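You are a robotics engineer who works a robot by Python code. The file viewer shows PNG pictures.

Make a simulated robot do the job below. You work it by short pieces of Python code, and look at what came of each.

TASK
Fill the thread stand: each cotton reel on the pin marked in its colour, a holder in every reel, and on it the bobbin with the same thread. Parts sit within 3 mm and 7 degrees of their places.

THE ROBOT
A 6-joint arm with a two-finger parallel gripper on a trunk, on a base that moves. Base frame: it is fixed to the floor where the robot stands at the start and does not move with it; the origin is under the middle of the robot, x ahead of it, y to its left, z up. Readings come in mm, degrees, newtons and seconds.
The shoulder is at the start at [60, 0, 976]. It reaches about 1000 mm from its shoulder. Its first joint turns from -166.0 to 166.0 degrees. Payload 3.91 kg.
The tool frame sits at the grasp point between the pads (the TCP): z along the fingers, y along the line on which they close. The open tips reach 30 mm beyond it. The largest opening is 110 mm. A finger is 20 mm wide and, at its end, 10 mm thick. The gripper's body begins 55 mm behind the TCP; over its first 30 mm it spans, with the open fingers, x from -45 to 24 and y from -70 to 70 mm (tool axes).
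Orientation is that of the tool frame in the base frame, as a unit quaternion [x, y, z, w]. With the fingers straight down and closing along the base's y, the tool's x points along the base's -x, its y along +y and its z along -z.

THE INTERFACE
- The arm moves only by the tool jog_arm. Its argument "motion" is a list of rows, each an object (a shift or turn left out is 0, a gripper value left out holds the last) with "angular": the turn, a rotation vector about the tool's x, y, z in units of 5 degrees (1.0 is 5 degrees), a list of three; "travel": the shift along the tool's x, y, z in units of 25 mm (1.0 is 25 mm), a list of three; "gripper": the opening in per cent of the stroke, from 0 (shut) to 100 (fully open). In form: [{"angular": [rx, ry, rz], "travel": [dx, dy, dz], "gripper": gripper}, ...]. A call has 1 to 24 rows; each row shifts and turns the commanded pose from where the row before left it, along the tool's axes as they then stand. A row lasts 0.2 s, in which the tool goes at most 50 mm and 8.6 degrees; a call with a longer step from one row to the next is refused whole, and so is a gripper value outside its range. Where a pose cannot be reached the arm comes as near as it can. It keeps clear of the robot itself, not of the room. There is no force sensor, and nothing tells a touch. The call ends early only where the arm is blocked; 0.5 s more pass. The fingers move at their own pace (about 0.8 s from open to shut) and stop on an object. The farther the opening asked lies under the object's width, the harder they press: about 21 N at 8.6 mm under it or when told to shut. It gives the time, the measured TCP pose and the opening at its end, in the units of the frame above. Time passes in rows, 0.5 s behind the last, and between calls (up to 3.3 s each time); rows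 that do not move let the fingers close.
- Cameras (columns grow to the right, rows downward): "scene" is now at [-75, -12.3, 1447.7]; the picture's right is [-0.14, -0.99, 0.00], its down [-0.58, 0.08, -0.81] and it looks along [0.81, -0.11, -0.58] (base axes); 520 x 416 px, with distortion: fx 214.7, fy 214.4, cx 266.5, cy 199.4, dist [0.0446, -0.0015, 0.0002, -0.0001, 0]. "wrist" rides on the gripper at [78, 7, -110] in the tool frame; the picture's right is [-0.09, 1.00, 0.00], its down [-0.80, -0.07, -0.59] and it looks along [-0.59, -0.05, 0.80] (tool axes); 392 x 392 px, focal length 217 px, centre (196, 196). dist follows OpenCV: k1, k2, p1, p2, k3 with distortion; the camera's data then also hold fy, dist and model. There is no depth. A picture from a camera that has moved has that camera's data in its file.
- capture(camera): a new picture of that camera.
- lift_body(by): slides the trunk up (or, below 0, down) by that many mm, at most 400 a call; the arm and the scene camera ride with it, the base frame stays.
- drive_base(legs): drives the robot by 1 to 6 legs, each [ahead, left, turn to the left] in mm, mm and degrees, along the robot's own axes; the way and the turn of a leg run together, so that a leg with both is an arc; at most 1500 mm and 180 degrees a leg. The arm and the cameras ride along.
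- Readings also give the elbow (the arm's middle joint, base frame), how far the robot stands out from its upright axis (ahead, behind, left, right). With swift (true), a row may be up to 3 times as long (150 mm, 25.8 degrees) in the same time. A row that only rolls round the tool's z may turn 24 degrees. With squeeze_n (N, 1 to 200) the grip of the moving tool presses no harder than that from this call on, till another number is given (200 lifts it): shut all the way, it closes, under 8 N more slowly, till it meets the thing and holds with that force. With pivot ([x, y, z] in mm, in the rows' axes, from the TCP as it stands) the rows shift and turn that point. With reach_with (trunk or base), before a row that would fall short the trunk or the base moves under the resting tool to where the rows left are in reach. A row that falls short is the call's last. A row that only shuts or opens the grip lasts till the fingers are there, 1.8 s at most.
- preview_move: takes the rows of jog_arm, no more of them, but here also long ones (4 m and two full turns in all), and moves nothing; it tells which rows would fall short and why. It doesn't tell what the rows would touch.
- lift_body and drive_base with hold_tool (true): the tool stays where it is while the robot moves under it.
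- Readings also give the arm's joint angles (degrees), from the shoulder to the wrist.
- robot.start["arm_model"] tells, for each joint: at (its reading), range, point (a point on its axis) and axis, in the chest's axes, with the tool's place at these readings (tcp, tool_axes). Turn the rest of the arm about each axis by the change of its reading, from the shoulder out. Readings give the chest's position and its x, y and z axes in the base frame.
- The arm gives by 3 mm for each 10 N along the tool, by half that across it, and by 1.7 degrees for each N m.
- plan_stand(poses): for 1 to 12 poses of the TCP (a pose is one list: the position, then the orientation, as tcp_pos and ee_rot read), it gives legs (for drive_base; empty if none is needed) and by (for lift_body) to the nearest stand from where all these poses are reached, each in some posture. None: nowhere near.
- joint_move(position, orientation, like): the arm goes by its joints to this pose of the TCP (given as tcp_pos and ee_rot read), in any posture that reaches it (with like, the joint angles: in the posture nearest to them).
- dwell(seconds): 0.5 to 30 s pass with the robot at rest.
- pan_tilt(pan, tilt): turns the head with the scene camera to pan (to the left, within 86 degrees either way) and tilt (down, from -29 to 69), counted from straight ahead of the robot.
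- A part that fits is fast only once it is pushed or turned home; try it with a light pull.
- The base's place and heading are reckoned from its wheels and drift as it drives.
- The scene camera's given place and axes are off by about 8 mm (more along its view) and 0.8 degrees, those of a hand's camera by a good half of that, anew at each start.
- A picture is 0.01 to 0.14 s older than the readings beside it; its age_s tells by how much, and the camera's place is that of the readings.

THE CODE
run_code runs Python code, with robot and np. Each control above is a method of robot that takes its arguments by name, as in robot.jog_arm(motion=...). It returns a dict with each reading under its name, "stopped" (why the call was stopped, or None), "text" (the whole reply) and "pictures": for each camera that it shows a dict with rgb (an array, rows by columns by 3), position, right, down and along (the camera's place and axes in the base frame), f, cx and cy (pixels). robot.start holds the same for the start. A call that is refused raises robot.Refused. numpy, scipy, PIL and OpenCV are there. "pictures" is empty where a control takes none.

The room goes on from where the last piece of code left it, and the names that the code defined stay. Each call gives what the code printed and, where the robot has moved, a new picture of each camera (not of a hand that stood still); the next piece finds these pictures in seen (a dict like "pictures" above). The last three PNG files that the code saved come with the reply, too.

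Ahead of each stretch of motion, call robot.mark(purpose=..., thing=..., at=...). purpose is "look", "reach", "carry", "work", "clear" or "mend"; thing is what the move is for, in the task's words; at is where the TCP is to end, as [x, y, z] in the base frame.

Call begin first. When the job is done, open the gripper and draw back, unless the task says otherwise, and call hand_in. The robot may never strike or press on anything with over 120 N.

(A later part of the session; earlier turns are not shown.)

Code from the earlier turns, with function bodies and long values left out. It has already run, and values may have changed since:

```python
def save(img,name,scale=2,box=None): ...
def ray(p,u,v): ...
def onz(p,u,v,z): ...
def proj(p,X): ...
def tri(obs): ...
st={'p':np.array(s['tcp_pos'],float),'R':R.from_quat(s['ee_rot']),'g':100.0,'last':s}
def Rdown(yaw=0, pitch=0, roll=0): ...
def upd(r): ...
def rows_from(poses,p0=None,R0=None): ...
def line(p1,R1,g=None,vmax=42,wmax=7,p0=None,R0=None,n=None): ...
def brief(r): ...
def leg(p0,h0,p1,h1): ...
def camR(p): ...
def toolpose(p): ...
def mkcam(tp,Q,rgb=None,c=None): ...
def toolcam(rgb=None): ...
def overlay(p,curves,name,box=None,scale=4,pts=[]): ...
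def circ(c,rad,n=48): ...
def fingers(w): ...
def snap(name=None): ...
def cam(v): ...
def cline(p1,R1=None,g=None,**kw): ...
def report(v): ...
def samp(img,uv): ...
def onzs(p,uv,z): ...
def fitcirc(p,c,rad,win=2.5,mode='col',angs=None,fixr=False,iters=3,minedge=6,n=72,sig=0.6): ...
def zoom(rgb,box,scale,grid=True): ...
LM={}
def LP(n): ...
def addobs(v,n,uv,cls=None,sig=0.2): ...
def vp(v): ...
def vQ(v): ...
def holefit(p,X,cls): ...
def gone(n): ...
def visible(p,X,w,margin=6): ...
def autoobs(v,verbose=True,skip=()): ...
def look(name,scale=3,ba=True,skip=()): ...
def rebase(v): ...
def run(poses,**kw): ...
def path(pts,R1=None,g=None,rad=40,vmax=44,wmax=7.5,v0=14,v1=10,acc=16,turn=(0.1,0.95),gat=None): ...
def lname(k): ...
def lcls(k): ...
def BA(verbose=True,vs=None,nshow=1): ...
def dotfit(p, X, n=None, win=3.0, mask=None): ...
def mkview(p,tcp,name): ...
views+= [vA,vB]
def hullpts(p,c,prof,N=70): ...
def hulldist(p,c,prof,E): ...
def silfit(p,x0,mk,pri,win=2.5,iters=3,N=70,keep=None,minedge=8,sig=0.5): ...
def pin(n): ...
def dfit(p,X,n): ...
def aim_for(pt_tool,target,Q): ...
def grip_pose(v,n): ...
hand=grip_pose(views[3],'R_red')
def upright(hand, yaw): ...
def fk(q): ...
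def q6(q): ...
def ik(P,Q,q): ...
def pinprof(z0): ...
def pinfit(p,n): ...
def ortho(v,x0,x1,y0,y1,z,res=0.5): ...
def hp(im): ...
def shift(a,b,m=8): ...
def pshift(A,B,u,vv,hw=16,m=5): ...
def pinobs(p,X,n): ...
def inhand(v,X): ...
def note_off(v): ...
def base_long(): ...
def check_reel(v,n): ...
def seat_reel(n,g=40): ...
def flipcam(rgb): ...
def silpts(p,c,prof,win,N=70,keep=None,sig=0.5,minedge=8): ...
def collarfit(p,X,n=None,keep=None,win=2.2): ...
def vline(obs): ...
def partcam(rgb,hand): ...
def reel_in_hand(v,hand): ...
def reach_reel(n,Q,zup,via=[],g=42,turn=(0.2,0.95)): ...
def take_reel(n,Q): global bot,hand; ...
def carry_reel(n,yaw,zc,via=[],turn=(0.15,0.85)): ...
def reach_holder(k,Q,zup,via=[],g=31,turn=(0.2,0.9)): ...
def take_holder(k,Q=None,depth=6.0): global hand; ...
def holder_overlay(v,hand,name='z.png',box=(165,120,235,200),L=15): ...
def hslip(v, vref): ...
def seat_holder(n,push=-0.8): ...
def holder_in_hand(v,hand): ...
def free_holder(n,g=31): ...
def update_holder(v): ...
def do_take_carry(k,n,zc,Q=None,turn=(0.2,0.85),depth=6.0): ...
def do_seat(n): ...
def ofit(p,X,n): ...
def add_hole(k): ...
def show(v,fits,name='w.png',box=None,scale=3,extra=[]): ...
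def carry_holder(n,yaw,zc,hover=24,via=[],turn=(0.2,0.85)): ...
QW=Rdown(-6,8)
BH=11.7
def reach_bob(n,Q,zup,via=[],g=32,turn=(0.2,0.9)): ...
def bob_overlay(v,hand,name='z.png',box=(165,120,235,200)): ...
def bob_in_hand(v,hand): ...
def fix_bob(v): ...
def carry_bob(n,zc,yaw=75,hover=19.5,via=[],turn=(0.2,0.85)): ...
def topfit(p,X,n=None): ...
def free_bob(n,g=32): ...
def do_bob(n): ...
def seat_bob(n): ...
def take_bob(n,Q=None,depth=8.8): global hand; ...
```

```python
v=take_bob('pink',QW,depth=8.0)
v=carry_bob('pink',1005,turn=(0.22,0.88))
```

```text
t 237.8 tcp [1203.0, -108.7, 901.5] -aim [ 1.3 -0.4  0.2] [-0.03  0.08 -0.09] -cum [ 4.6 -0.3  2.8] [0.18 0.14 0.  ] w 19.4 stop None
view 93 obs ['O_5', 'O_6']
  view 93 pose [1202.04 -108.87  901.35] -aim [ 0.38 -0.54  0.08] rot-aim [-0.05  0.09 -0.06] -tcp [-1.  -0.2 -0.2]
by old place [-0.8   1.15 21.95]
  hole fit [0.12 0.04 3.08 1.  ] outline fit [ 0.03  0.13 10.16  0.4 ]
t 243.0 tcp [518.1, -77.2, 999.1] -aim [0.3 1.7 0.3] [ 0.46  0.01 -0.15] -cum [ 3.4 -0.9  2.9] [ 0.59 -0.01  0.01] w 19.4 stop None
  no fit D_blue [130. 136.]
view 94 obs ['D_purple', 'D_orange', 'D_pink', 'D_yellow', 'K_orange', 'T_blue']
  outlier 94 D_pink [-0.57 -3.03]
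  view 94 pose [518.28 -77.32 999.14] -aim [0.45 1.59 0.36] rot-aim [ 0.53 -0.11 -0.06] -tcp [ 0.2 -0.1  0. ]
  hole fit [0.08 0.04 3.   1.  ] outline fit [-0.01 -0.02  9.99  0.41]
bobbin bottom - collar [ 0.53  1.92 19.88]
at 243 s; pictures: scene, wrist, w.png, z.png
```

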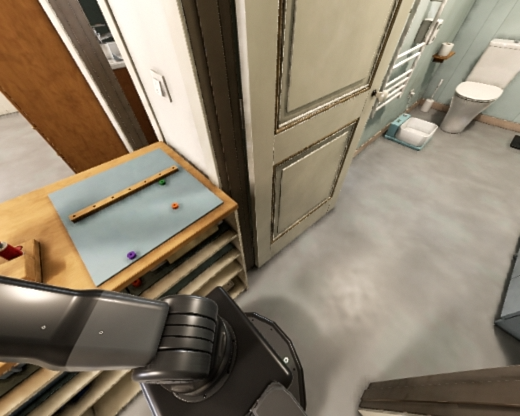

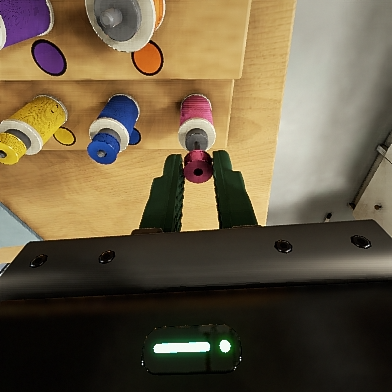

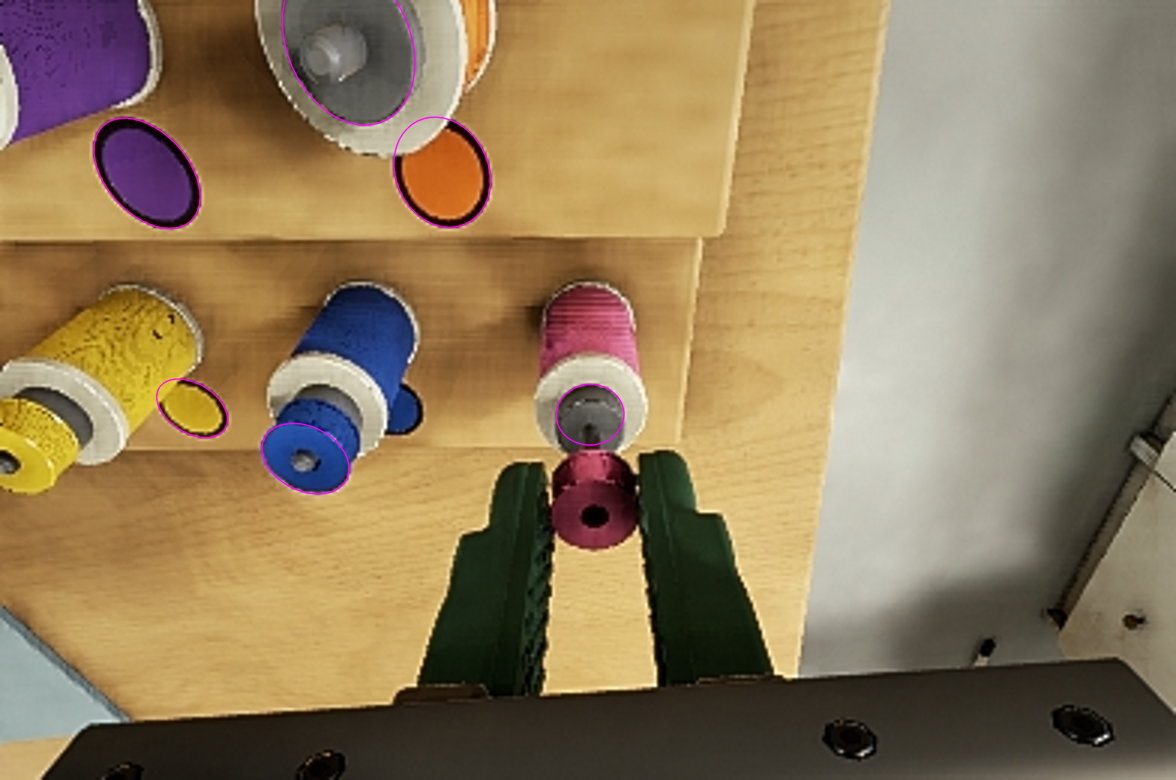

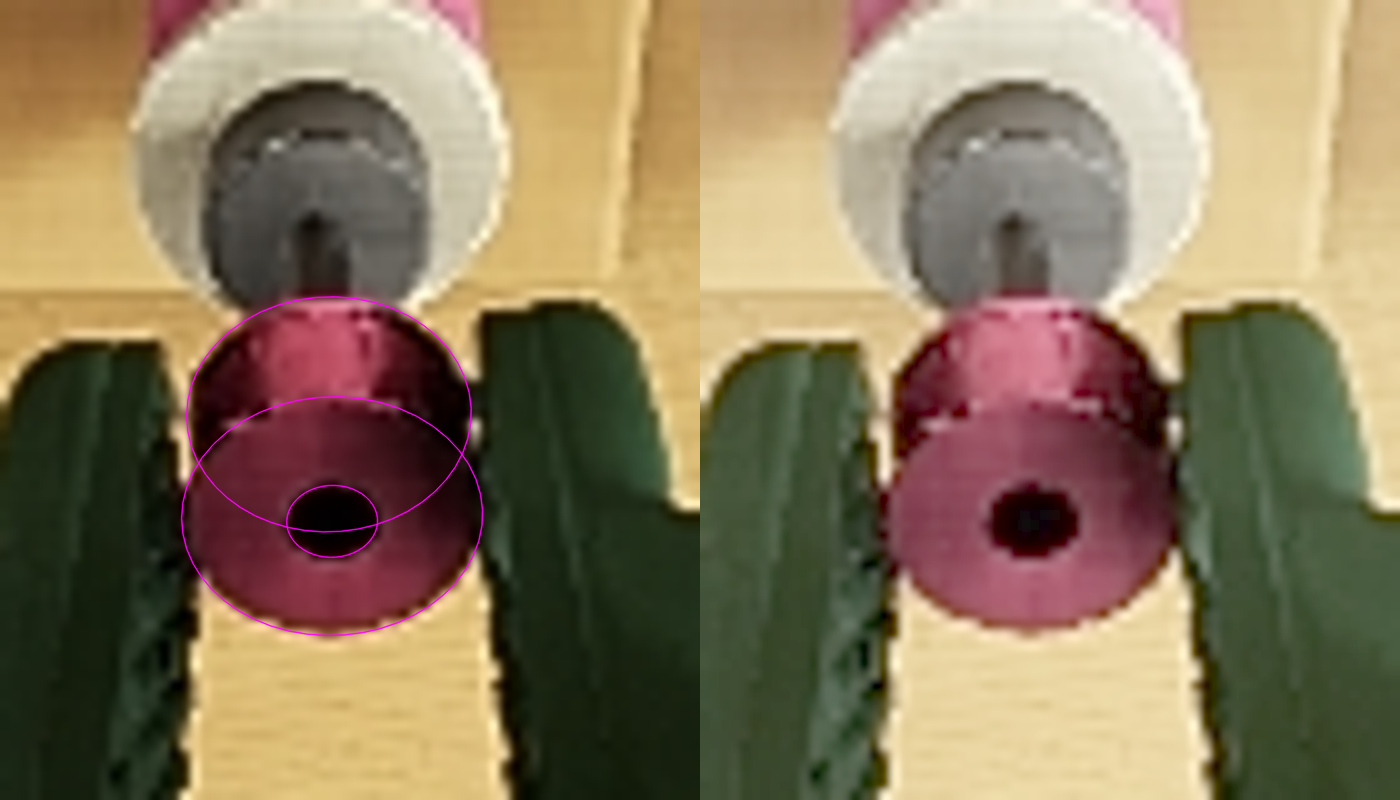

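```python
v=views[-1];del v['obs']['D_pink']
f=collarfit(cam(v),LP('K_pink'));print(f and (f['c']-LP('K_pink'),f['frac']))
if f: v['obs']['K_pink']=(f['uv'],0.3)
BA()
cb=hand['top']+BH*hand['axis'];print((vp(v)+vQ(v).apply(cb)-LP('K_pink')).round(2))
v=do_bob('pink')
v=reach_bob('orange',Rdown(75),1032,via=[[740,-186,1032]])
v=take_bob('orange')
```

```text
(array([ 0.18910277, -0.48101703,  0.        ]), np.float64(0.7857142857142857))
  view 94 pose [518.12 -77.31 999.52] -aim [0.29 1.6  0.74] rot-aim [ 0.53 -0.09 -0.06] -tcp [ 0.  -0.1  0.4]
[ 0.33  1.98 20.27]
t 244.9 tcp [517.1, -80.5, 979.7] -aim [-0.6 -1.4  0.7] [-0.    0.01 -0.09] -cum [ 2.9 -2.2  3.9] [ 0.66 -0.1   0.01] w 19.4 stop None
  no fit D_pink [196. 148.]
  no fit D_blue [127. 149.]
view 95 obs ['D_purple', 'D_orange', 'D_yellow', 'K_orange', 'T_blue']
  view 95 pose [517.7  -80.96 979.46] -aim [ 0.03 -1.88  0.43] rot-aim [0.   0.04 0.03] -tcp [ 0.6 -0.5 -0.2]
bobbin bottom - collar [-0.12 -1.67  0.21]
  hole fit [ 0.1  -0.06  3.04  0.7 ] outline fit [-0.06 -0.13 10.    0.42]
t 245.6 tcp [516.9, -80.2, 979.6] -aim [-0.8  0.8  0.1] [-0.08  0.04  0.04] -cum [ 2.7 -1.9  3.8] [ 0.59 -0.02  0.17] w 35.5 stop None
  no fit D_pink [196. 148.]
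  no fit D_blue [127. 149.]
view 96 obs ['D_purple', 'D_orange', 'D_yellow', 'K_orange', 'T_blue']
  view 96 pose [517.42 -80.61 979.32] -aim [-0.28  0.35 -0.13] rot-aim [-0.07 -0.04  0.  ] -tcp [ 0.5 -0.4 -0.3]
bobbin top - collar (array([-0.35, -1.57, 11.91]), np.float64(0.9142857142857143))
bobbin - pin [-0.   -0.8  75.69]
t 250.5 tcp [1063.5, -352.7, 916.0] -aim [-1. -5. -1.] [ 0.16 -0.02 -0.11] -cum [ 3.  -4.3  1.2] [ 0.42 -0.05  0.02] w 35.5 stop None
view 97 obs ['B_orange']
  view 97 pose [1063.01 -351.26  916.43] -aim [-1.44 -3.61 -0.57] rot-aim [ 0.07 -0.13 -0.03] -tcp [-0.5  1.4  0.4]
bobbin top in tool frame [-3.75 -0.52 36.52] seen
t 252.1 tcp [1064.3, -345.1, 901.0] -aim [0.4 4.1 0.1] [-0.07  0.13 -0.09] -cum [3.  1.4 1.8] [ 0.26 -0.03  0.02] w 19.2 stop None
view 98 obs []
by old place [ 2.11 -0.64 21.08]
  hole fit [1.23 0.   3.1  1.  ] outline fit [ 1.23  0.1  10.01  0.44]
at 252 s; pictures: scene, wrist, z2.png, w.png, z.png
```

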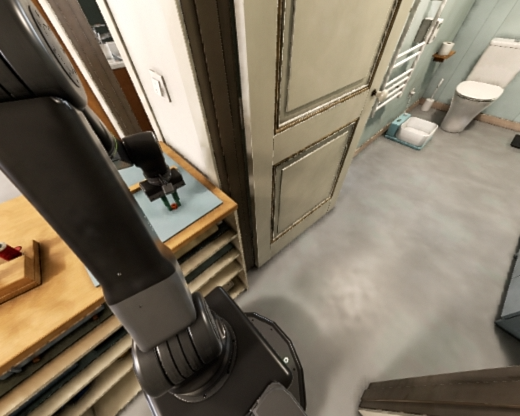

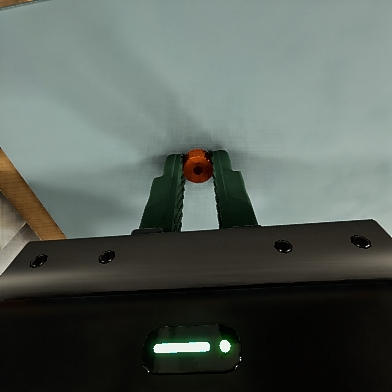

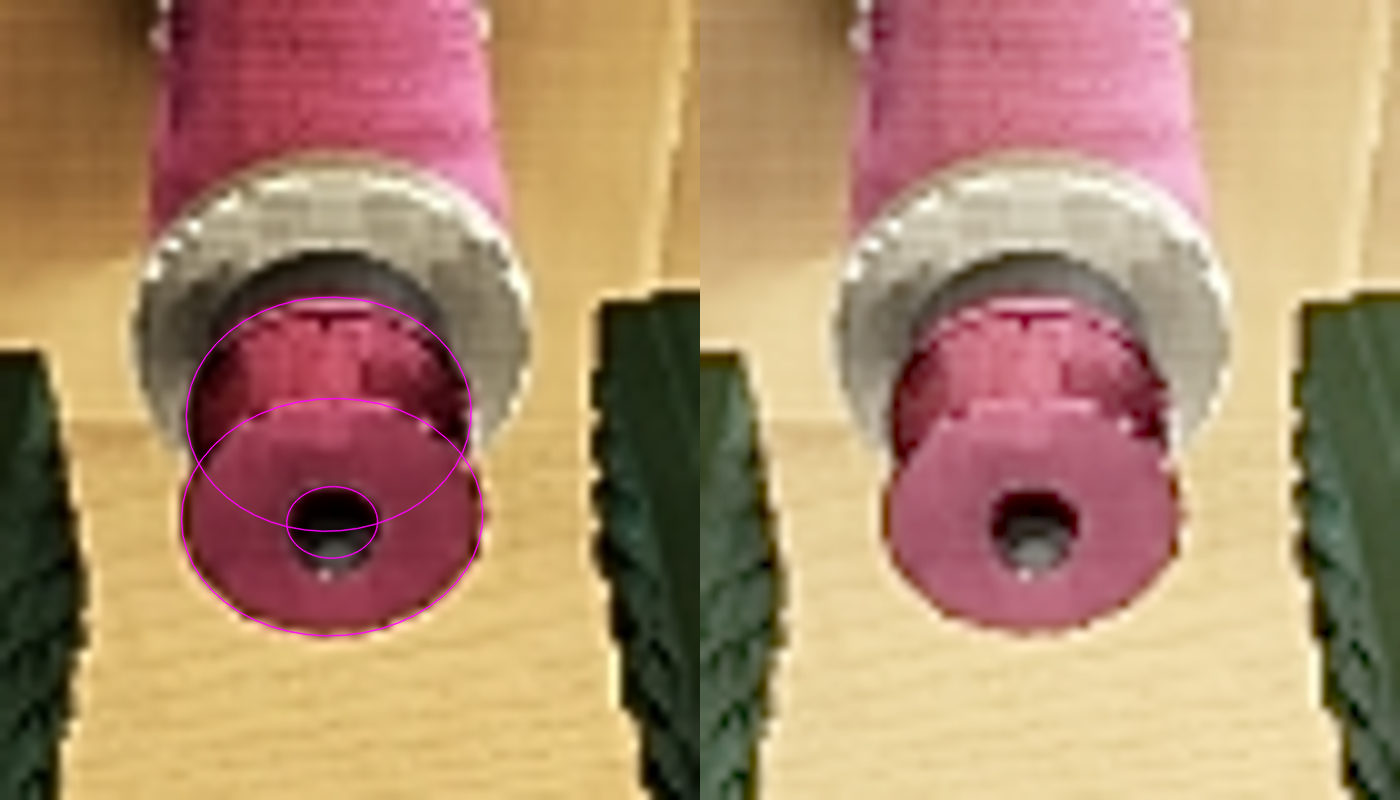

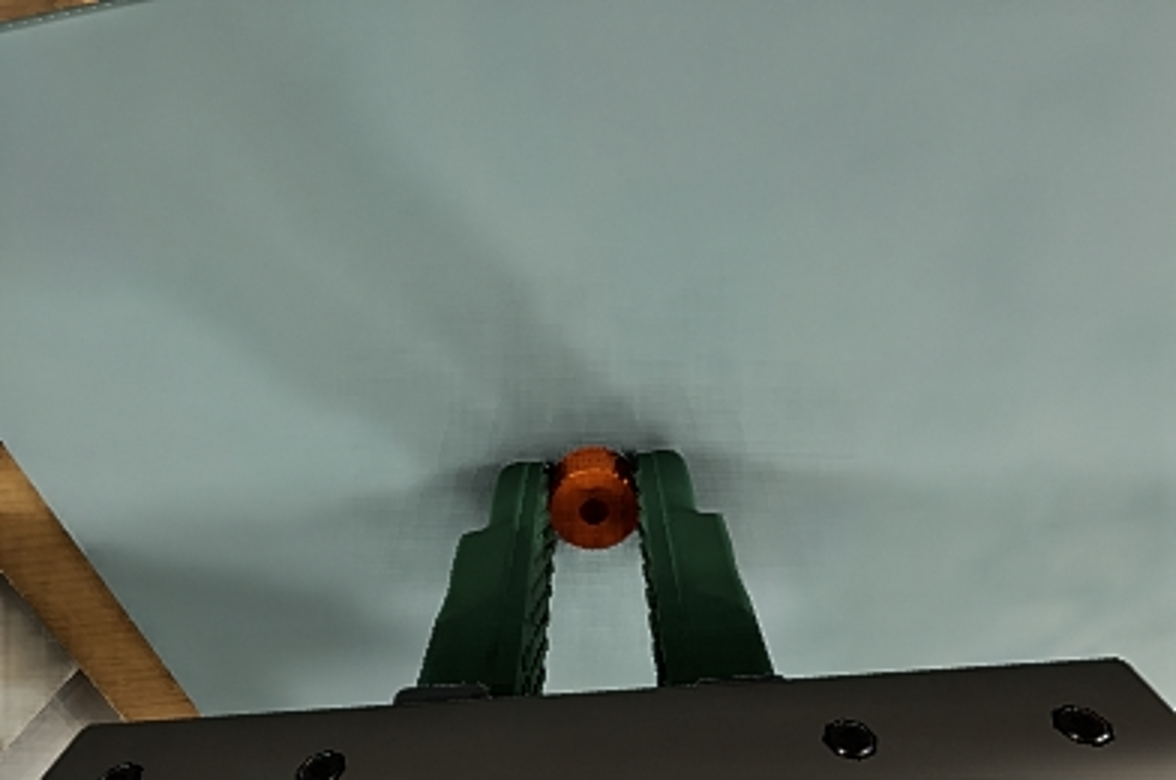

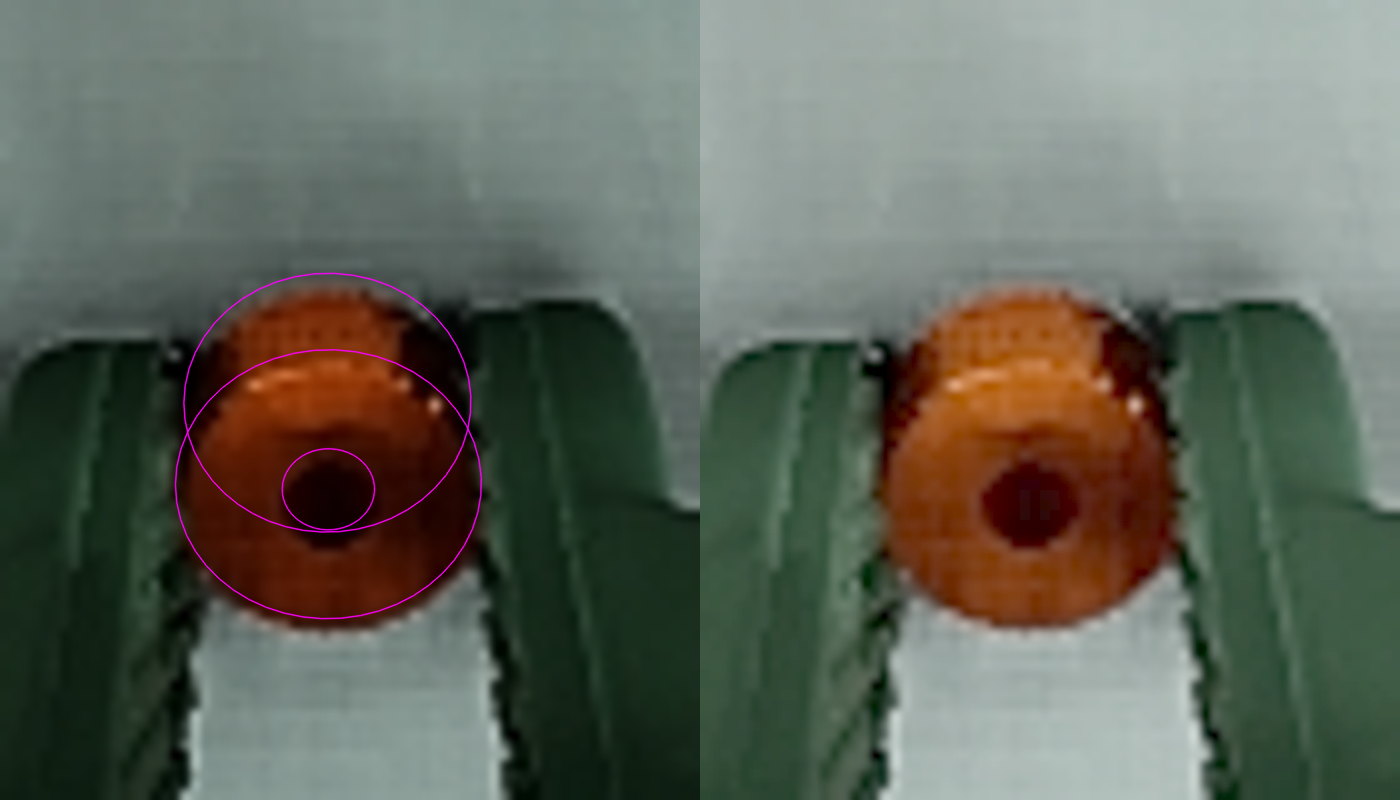

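```python
def settle_bob(v):
    d=fix_bob(v);F=upright(hand,0);k=0.56
    hand['top']=hand['top']+F.inv().apply([d[0]/(1+k*k),d[1],d[0]*k/(1+k*k)]);print(hand['top'].round(2),fix_bob(v))
settle_bob(v)
v=carry_bob('orange',1000,via=[[760,-242,1050]])
```

```text
hole fit [1.23 0.   3.1  1.  ] outline fit [ 1.23  0.1  10.01  0.44]
  hole fit [-0.01 -0.03  3.09  1.  ] outline fit [-0.    0.07  9.96  0.45]
[ 1.17  0.05 20.55] [-0.005  0.02 ]
t 256.2 tcp [522.7, -156.6, 1026.0] -aim [-0.8  3.5 -1.6] [ 0.02 -0.01 -0.11] -cum [1.7 0.4 1.6] [ 0.34 -0.06  0.02] w 19.2 stop None
  no fit D_orange [195. 149.]
  no fit D_pink [220. 192.]
  no fit D_blue [170. 192.]
  no fit T_blue [162. 211.]
  no fit T_pink [228. 211.]
view 99 obs ['D_red', 'D_green', 'D_purple', 'D_yellow', 'K_purple', 'K_green', 'T_red', 'T_yellow']
  view 99 pose [ 522.85 -156.61 1025.99] -aim [-0.69  3.51 -1.61] rot-aim [-0.05 -0.05  0.06] -tcp [ 0.1 -0.  -0. ]
  hole fit [ 0.14 -0.03  3.    1.  ] outline fit [-0.04  0.   10.11  0.34]
bobbin bottom - collar [-0.63  3.53 17.88]
at 256 s; pictures: scene, wrist, w.png, z.png
```

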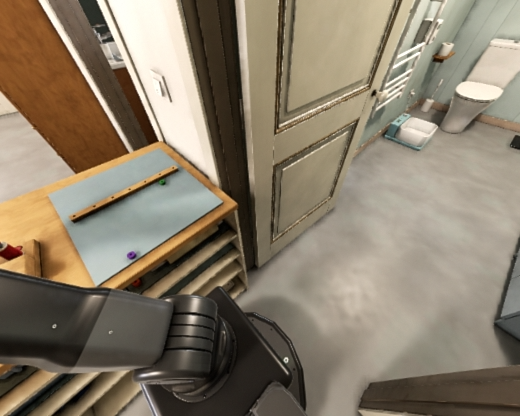

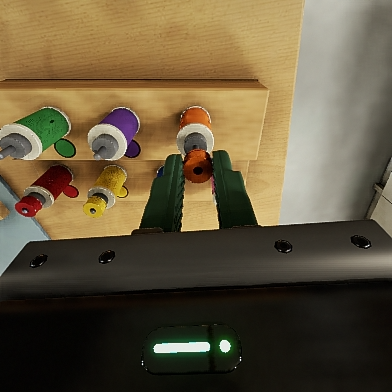

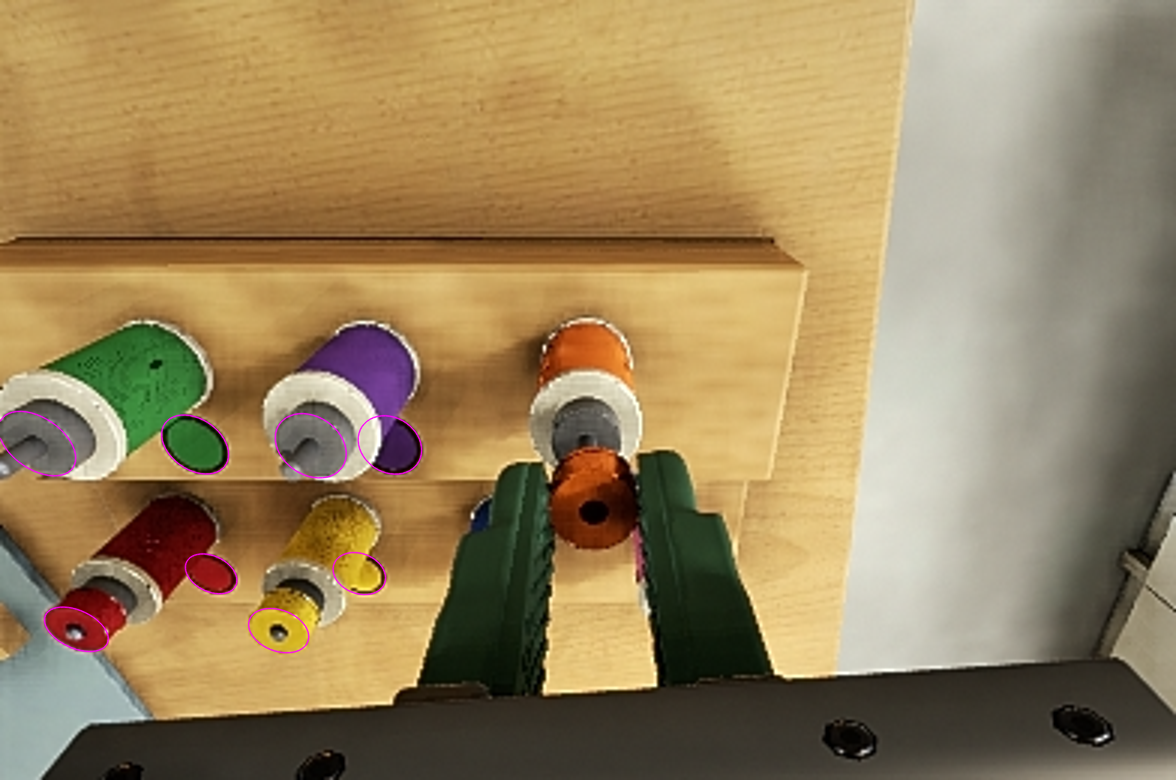

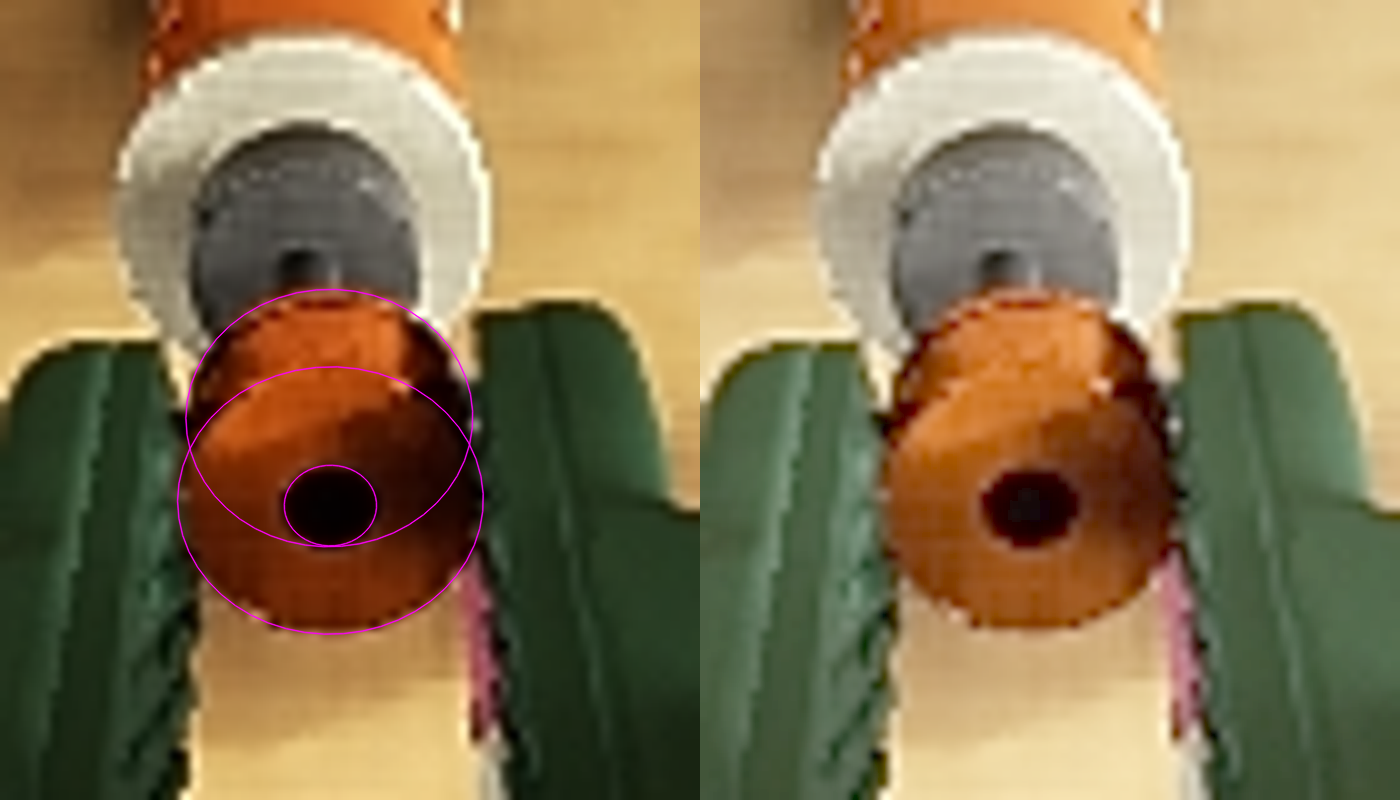

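```python
def centre_bob(n,h=17.5,frac=0.85):
    v=views[-1];rebase(v);Q=vQ(v);K=LP('K_'+n);cb=hand['top']+BH*hand['axis'];T=aim_for(cb,K+[0,0,h],Q)
    T[:2]=st['cp'][:2]+frac*(T-st['cp'])[:2]
    run(cline(T,Q,0,n=2))
    v=look('bobbin centred '+n,skip=['K_'+n]);bob_overlay(v,hand)
    print('bobbin bottom - collar',(vp(v)+vQ(v).apply(cb)-LP('K_'+n)).round(2));return v
v=centre_bob('orange',17.6)
```

```text
t 257.8 tcp [525.1, -159.9, 1027.1] -aim [ 1.7 -0.3  1.4] [ 0.07  0.05 -0.17] -cum [3.6 0.1 2.9] [ 0.34 -0.06  0.02] w 19.2 stop None
  no fit D_orange [199. 151.]
  no fit D_pink [223. 193.]
  no fit D_blue [173. 193.]
  no fit T_blue [166. 213.]
  no fit T_pink [231. 212.]
view 100 obs ['D_red', 'D_green', 'D_purple', 'D_yellow', 'K_purple', 'K_green', 'T_red', 'T_yellow']
  view 100 pose [ 525.25 -160.69 1026.83] -aim [ 1.86 -1.08  1.12] rot-aim [ 0.04 -0.08 -0.08] -tcp [ 0.1 -0.8 -0.3]
bobbin bottom - collar [ 1.81 -0.52 18.7 ]
at 258 s; pictures: scene, wrist, w.png, z.png
```

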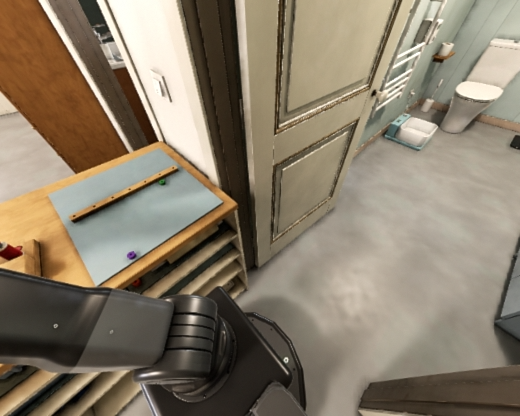

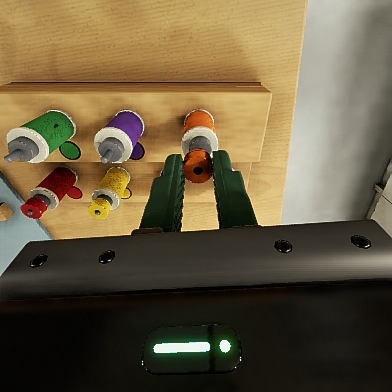

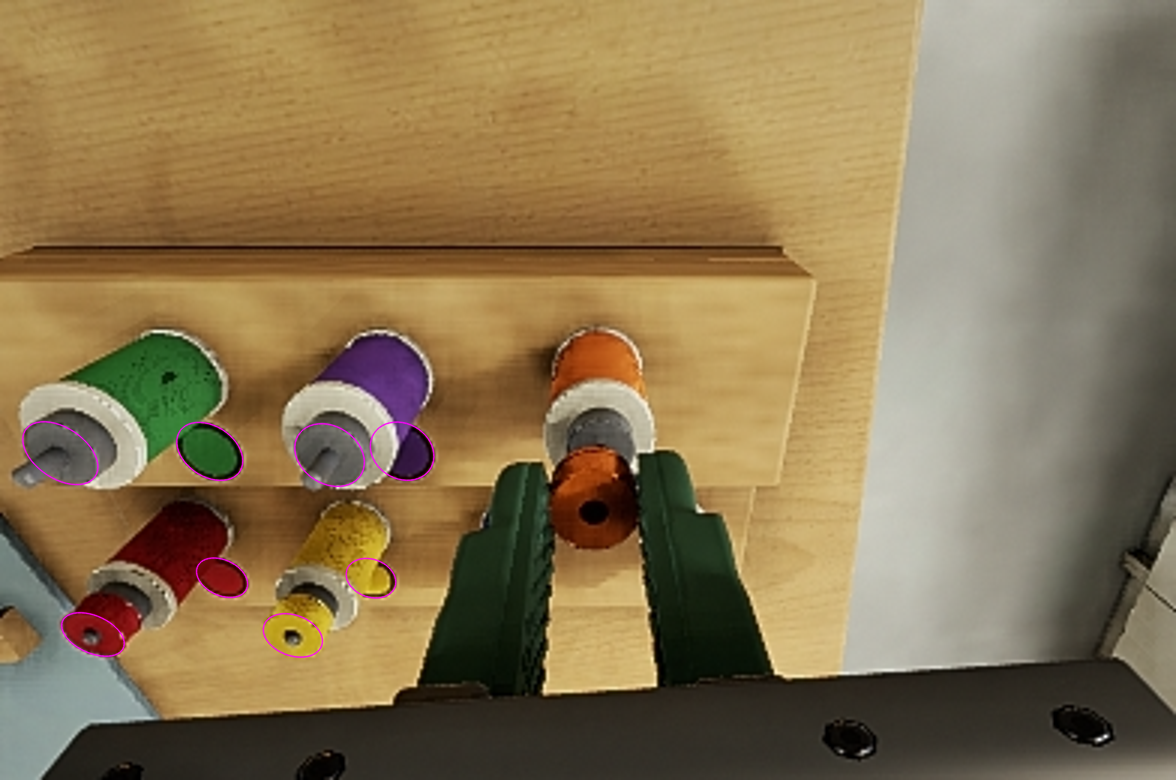

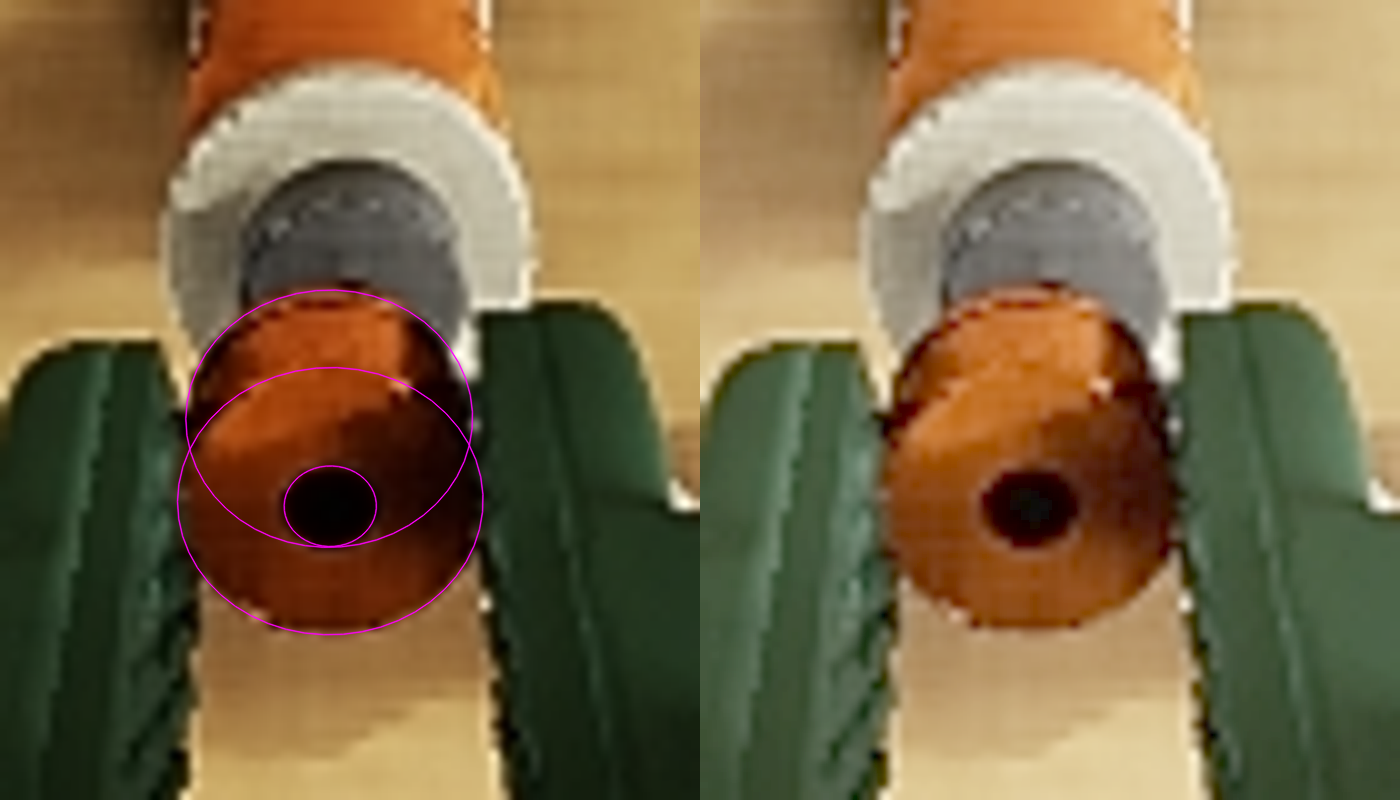

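```python
def seat_bob(n,d0=None):
    v=views[-1];d0=vp(v)-v['cmd'][0] if d0 is None else np.array(d0,float);rebase(v);note_off(v);Q=vQ(v);K=LP('K_'+n);cb=hand['top']+BH*hand['axis']
    h0=(vp(v)+Q.apply(cb))[2]-K[2];ce=np.r_[0.7*(pin(n)-K)[:2],0];d0[2]*=0.5
    hs=[max(17,h0-0.4*(h0-15.5)),16.5,15,13,10,6,2.5,0.3,-0.4]
    run([(aim_for(cb,K+[0,0,h]+ce*np.clip((12-h)/9,0,1)+d0*(1-np.exp(-(0.2*i+0.3)/3.0)),Q),Q,0) for i,h in enumerate(hs)])
    gone('K_'+n)
    v=look('bobbin down '+n);B=vp(v)+vQ(v).apply(cb)-K
    print('bobbin bottom - collar',B.round(2));bob_overlay(v,hand);return v,B
def do_bob(n,d0=None):
    v,B=seat_bob(n,d0);d=fix_bob(v);assert abs(B[2])<1.8 and np.abs(d).max()<0.6,(B,d)
    v=free_bob(n)
    if 'T_'+n in LM: print('bobbin - pin',(LP('T_'+n)-pin(n)).round(2))
    return v
v=do_bob('orange',[1.0,1.5,-0.4])
v=reach_bob('purple',Rdown(75),1050,via=[[700,-276,1040]])
v=take_bob('purple');settle_bob(v)
```

```text
t 259.8 tcp [524.4, -160.4, 1009.4] -aim [-0.2 -0.9  1.8] [ 0.19  0.11 -0.09] -cum [ 3.6 -1.5  4.4] [ 0.5  -0.09  0.02] w 19.2 stop None
  no fit D_orange [197. 158.]
  no fit D_pink [223. 200.]
  no fit D_blue [171. 200.]
  no fit D_yellow [119. 200.]
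  no fit T_blue [163. 224.]
view 101 obs ['D_red', 'D_green', 'D_purple', 'K_purple', 'T_red', 'T_yellow']
  view 101 pose [ 524.15 -160.27 1008.85] -aim [-0.41 -0.72  1.22] rot-aim [0.12 0.06 0.1 ] -tcp [-0.2  0.1 -0.5]
bobbin bottom - collar [ 0.69 -0.03  0.72]
  hole fit [ 0.19 -0.03  3.06  0.88] outline fit [-0.1   0.12 10.12  0.33]
t 260.4 tcp [523.1, -159.8, 1006.4] -aim [-1.1  0.5 -2.5] [-0.12 -0.09 -0.19] -cum [ 2.3 -0.9  1.4] [ 0.32 -0.22  0.02] w 35.3 stop None
  no fit D_orange [196. 159.]
  no fit D_pink [222. 202.]
  no fit D_blue [170. 201.]
  no fit D_yellow [117. 201.]
  no fit T_blue [161. 226.]
view 102 obs ['D_red', 'D_green', 'D_purple', 'K_purple', 'T_red', 'T_yellow']
  view 102 pose [ 523.76 -159.8  1006.49] -aim [-0.39  0.47 -2.36] rot-aim [-0.06 -0.03 -0.04] -tcp [ 0.7 -0.   0.1]
bobbin top - collar (array([ 0.74,  0.32, 11.62]), np.float64(0.6571428571428571))
bobbin - pin [-0.2   0.44 75.32]
t 264.5 tcp [876.5, -390.6, 915.4] -aim [ 1.5 -0.8 -1.5] [ 0.16 -0.02 -0.11] -cum [ 5.4 -0.3 -0.1] [ 0.52 -0.09  0.01] w 35.3 stop None
view 103 obs ['B_purple']
  view 103 pose [ 875.55 -390.61  915.38] -aim [ 0.56 -0.79 -1.53] rot-aim [-0.01 -0.02  0.05] -tcp [-0.9 -0.  -0. ]
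bobbin top in tool frame [-0.61  0.71 35.46] seen
t 266.1 tcp [874.5, -391.0, 901.1] -aim [-0.7 -0.9  0.6] [-0.01 -0.14 -0.16] -cum [ 3.7 -1.1  0.5] [ 0.34 -0.23  0.01] w 19.3 stop None
view 104 obs []
by old place [-1.07 -0.67 20.67]
  hole fit [-0.62  0.11  3.1   1.  ] outline fit [-0.7   0.03 10.01  0.45]
  hole fit [-0.62  0.11  3.1   1.  ] outline fit [-0.7   0.03 10.01  0.45]
  hole fit [0.04 0.03 3.1  1.  ] outline fit [-0.05 -0.05 10.04  0.45]
[-0.56  0.07 20.95] [-0.005 -0.01 ]
at 266 s; pictures: scene, wrist, z2.png, w.png, z.png
```

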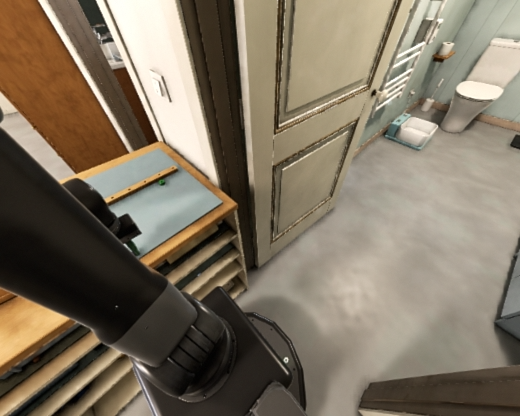

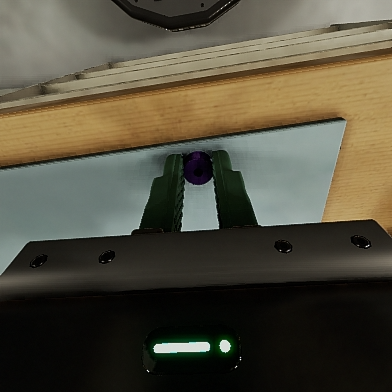

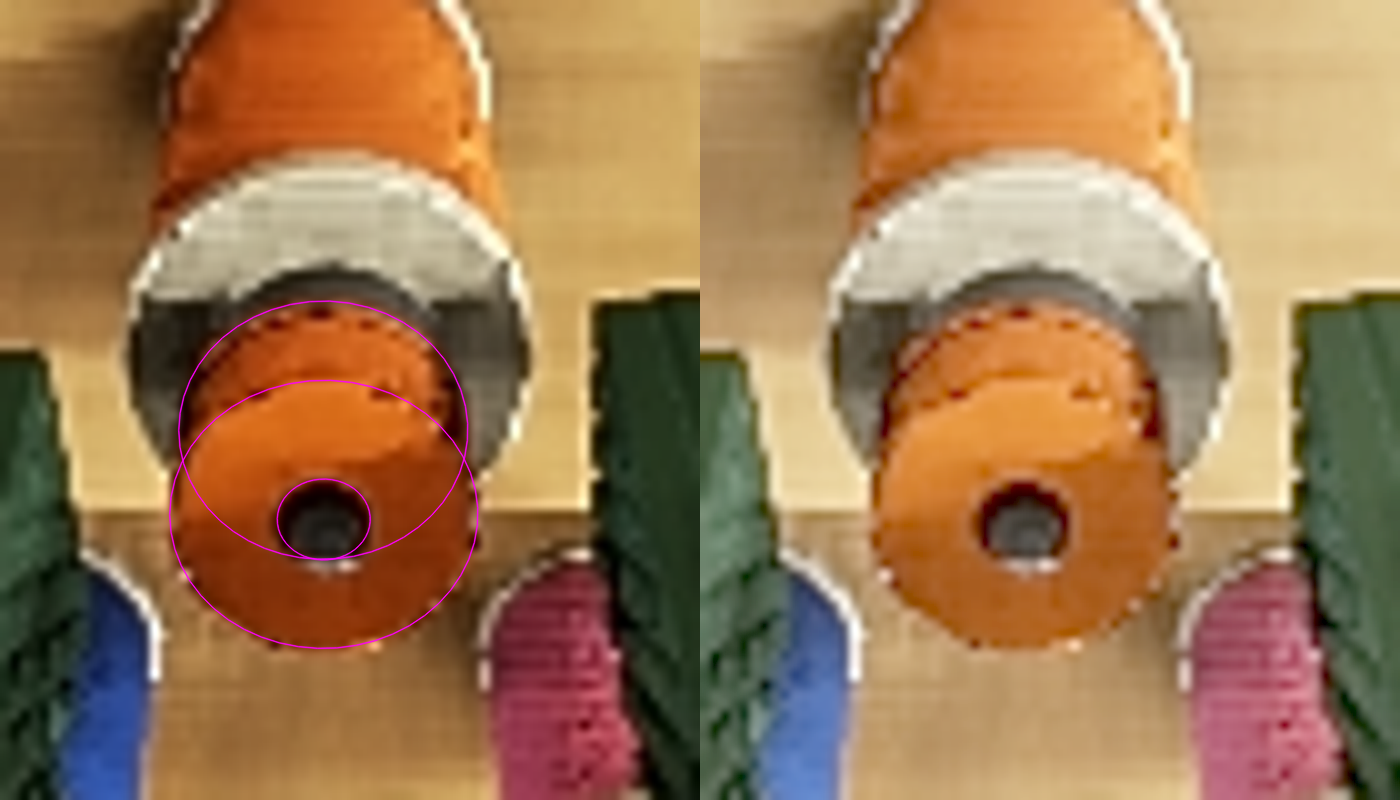

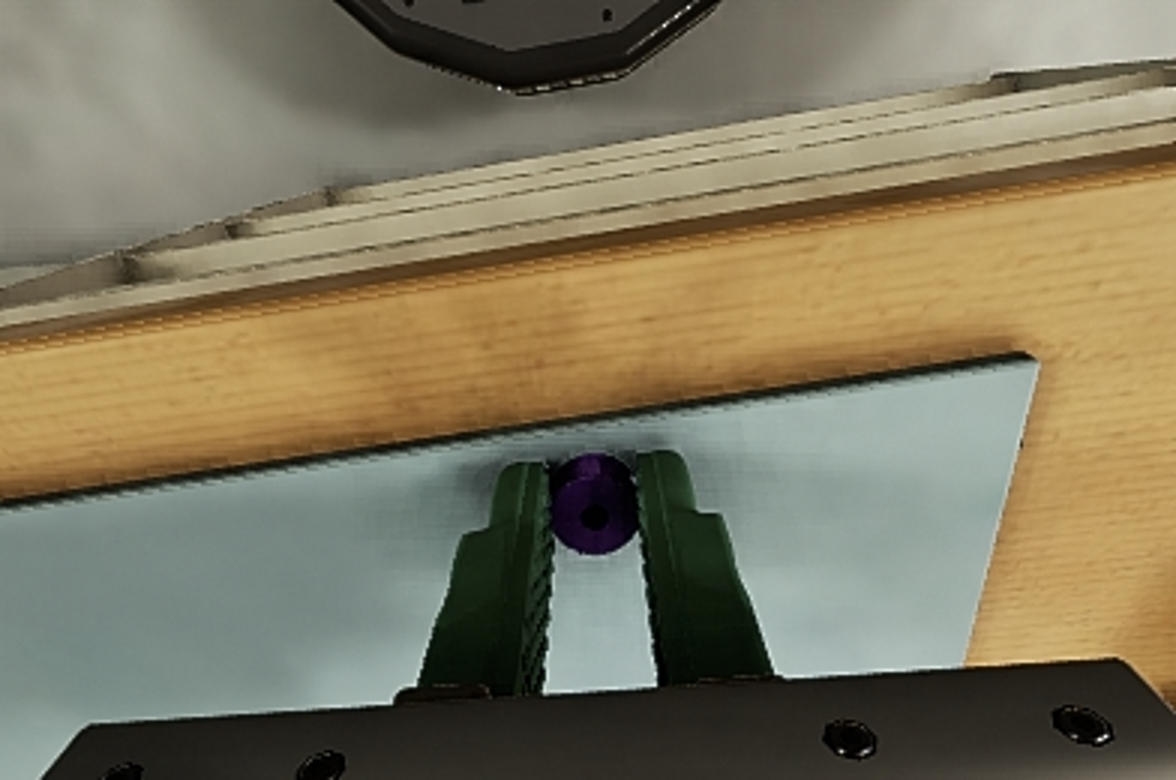

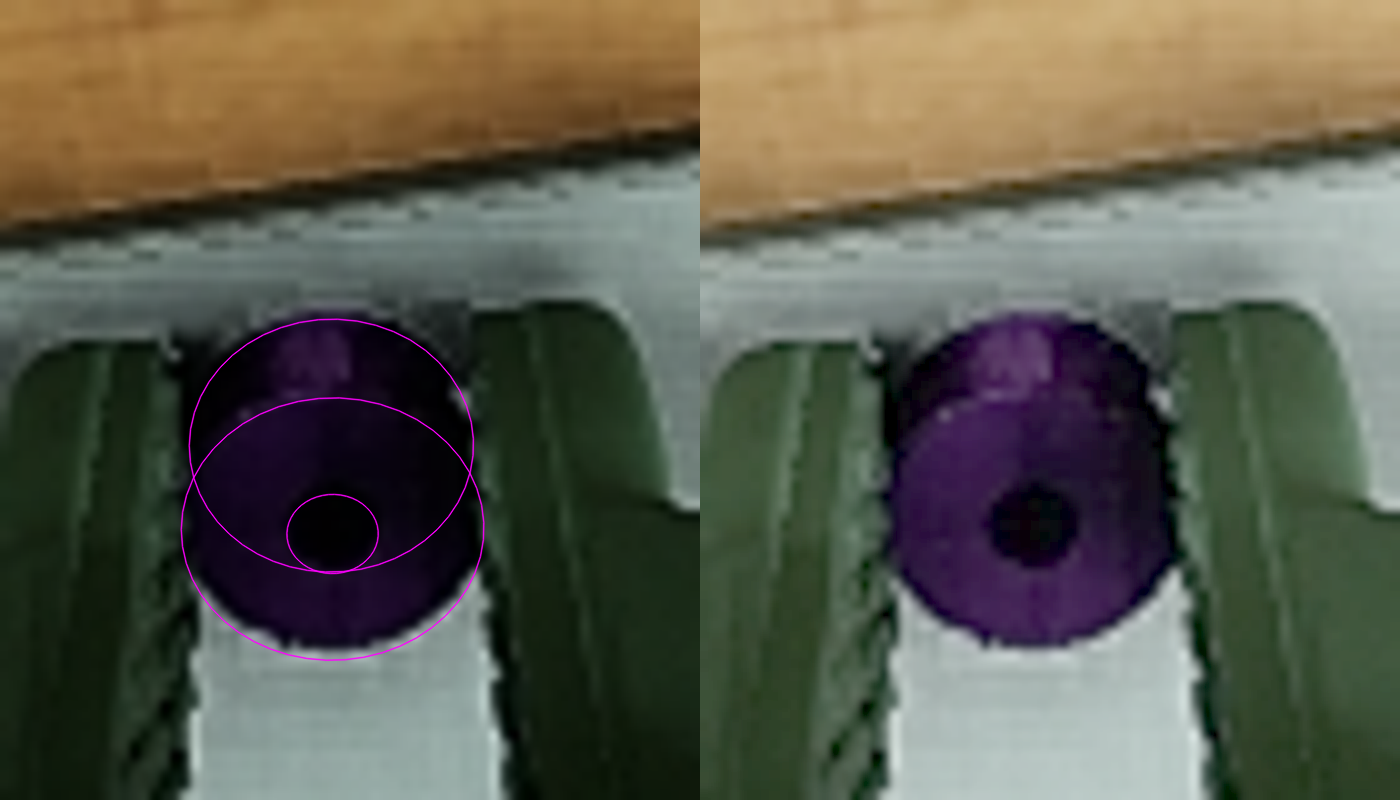

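```python
v=carry_bob('purple',1015,via=[[730,-286,1050]],hover=20)
```

```text
t 269.8 tcp [591.6, -184.1, 1026.4] -aim [ 2.3  1.1 -2.1] [ 0.   -0.17 -0.11] -cum [ 4.8 -1.5  0.5] [ 0.39 -0.29  0.04] w 19.3 stop None
  no fit D_purple [199. 150.]
  no fit D_blue [223. 193.]
  no fit D_yellow [173. 193.]
  no fit T_blue [233. 213.]
  no fit T_yellow [164. 212.]
view 105 obs ['D_red', 'D_green', 'D_orange', 'D_pink', 'O_0', 'O_1', 'K_green', 'T_red', 'T_pink', 'T_orange']
  view 105 pose [ 591.2  -183.54 1026.84] -aim [ 1.89  1.63 -1.67] rot-aim [-0.02 -0.07  0.  ] -tcp [-0.4  0.6  0.4]
  hole fit [0.14 0.01 3.07 1.  ] outline fit [0.05 0.04 9.95 0.4 ]
bobbin bottom - collar [ 1.93  1.74 18.32]
at 270 s; pictures: scene, wrist, w.png, z.png
```

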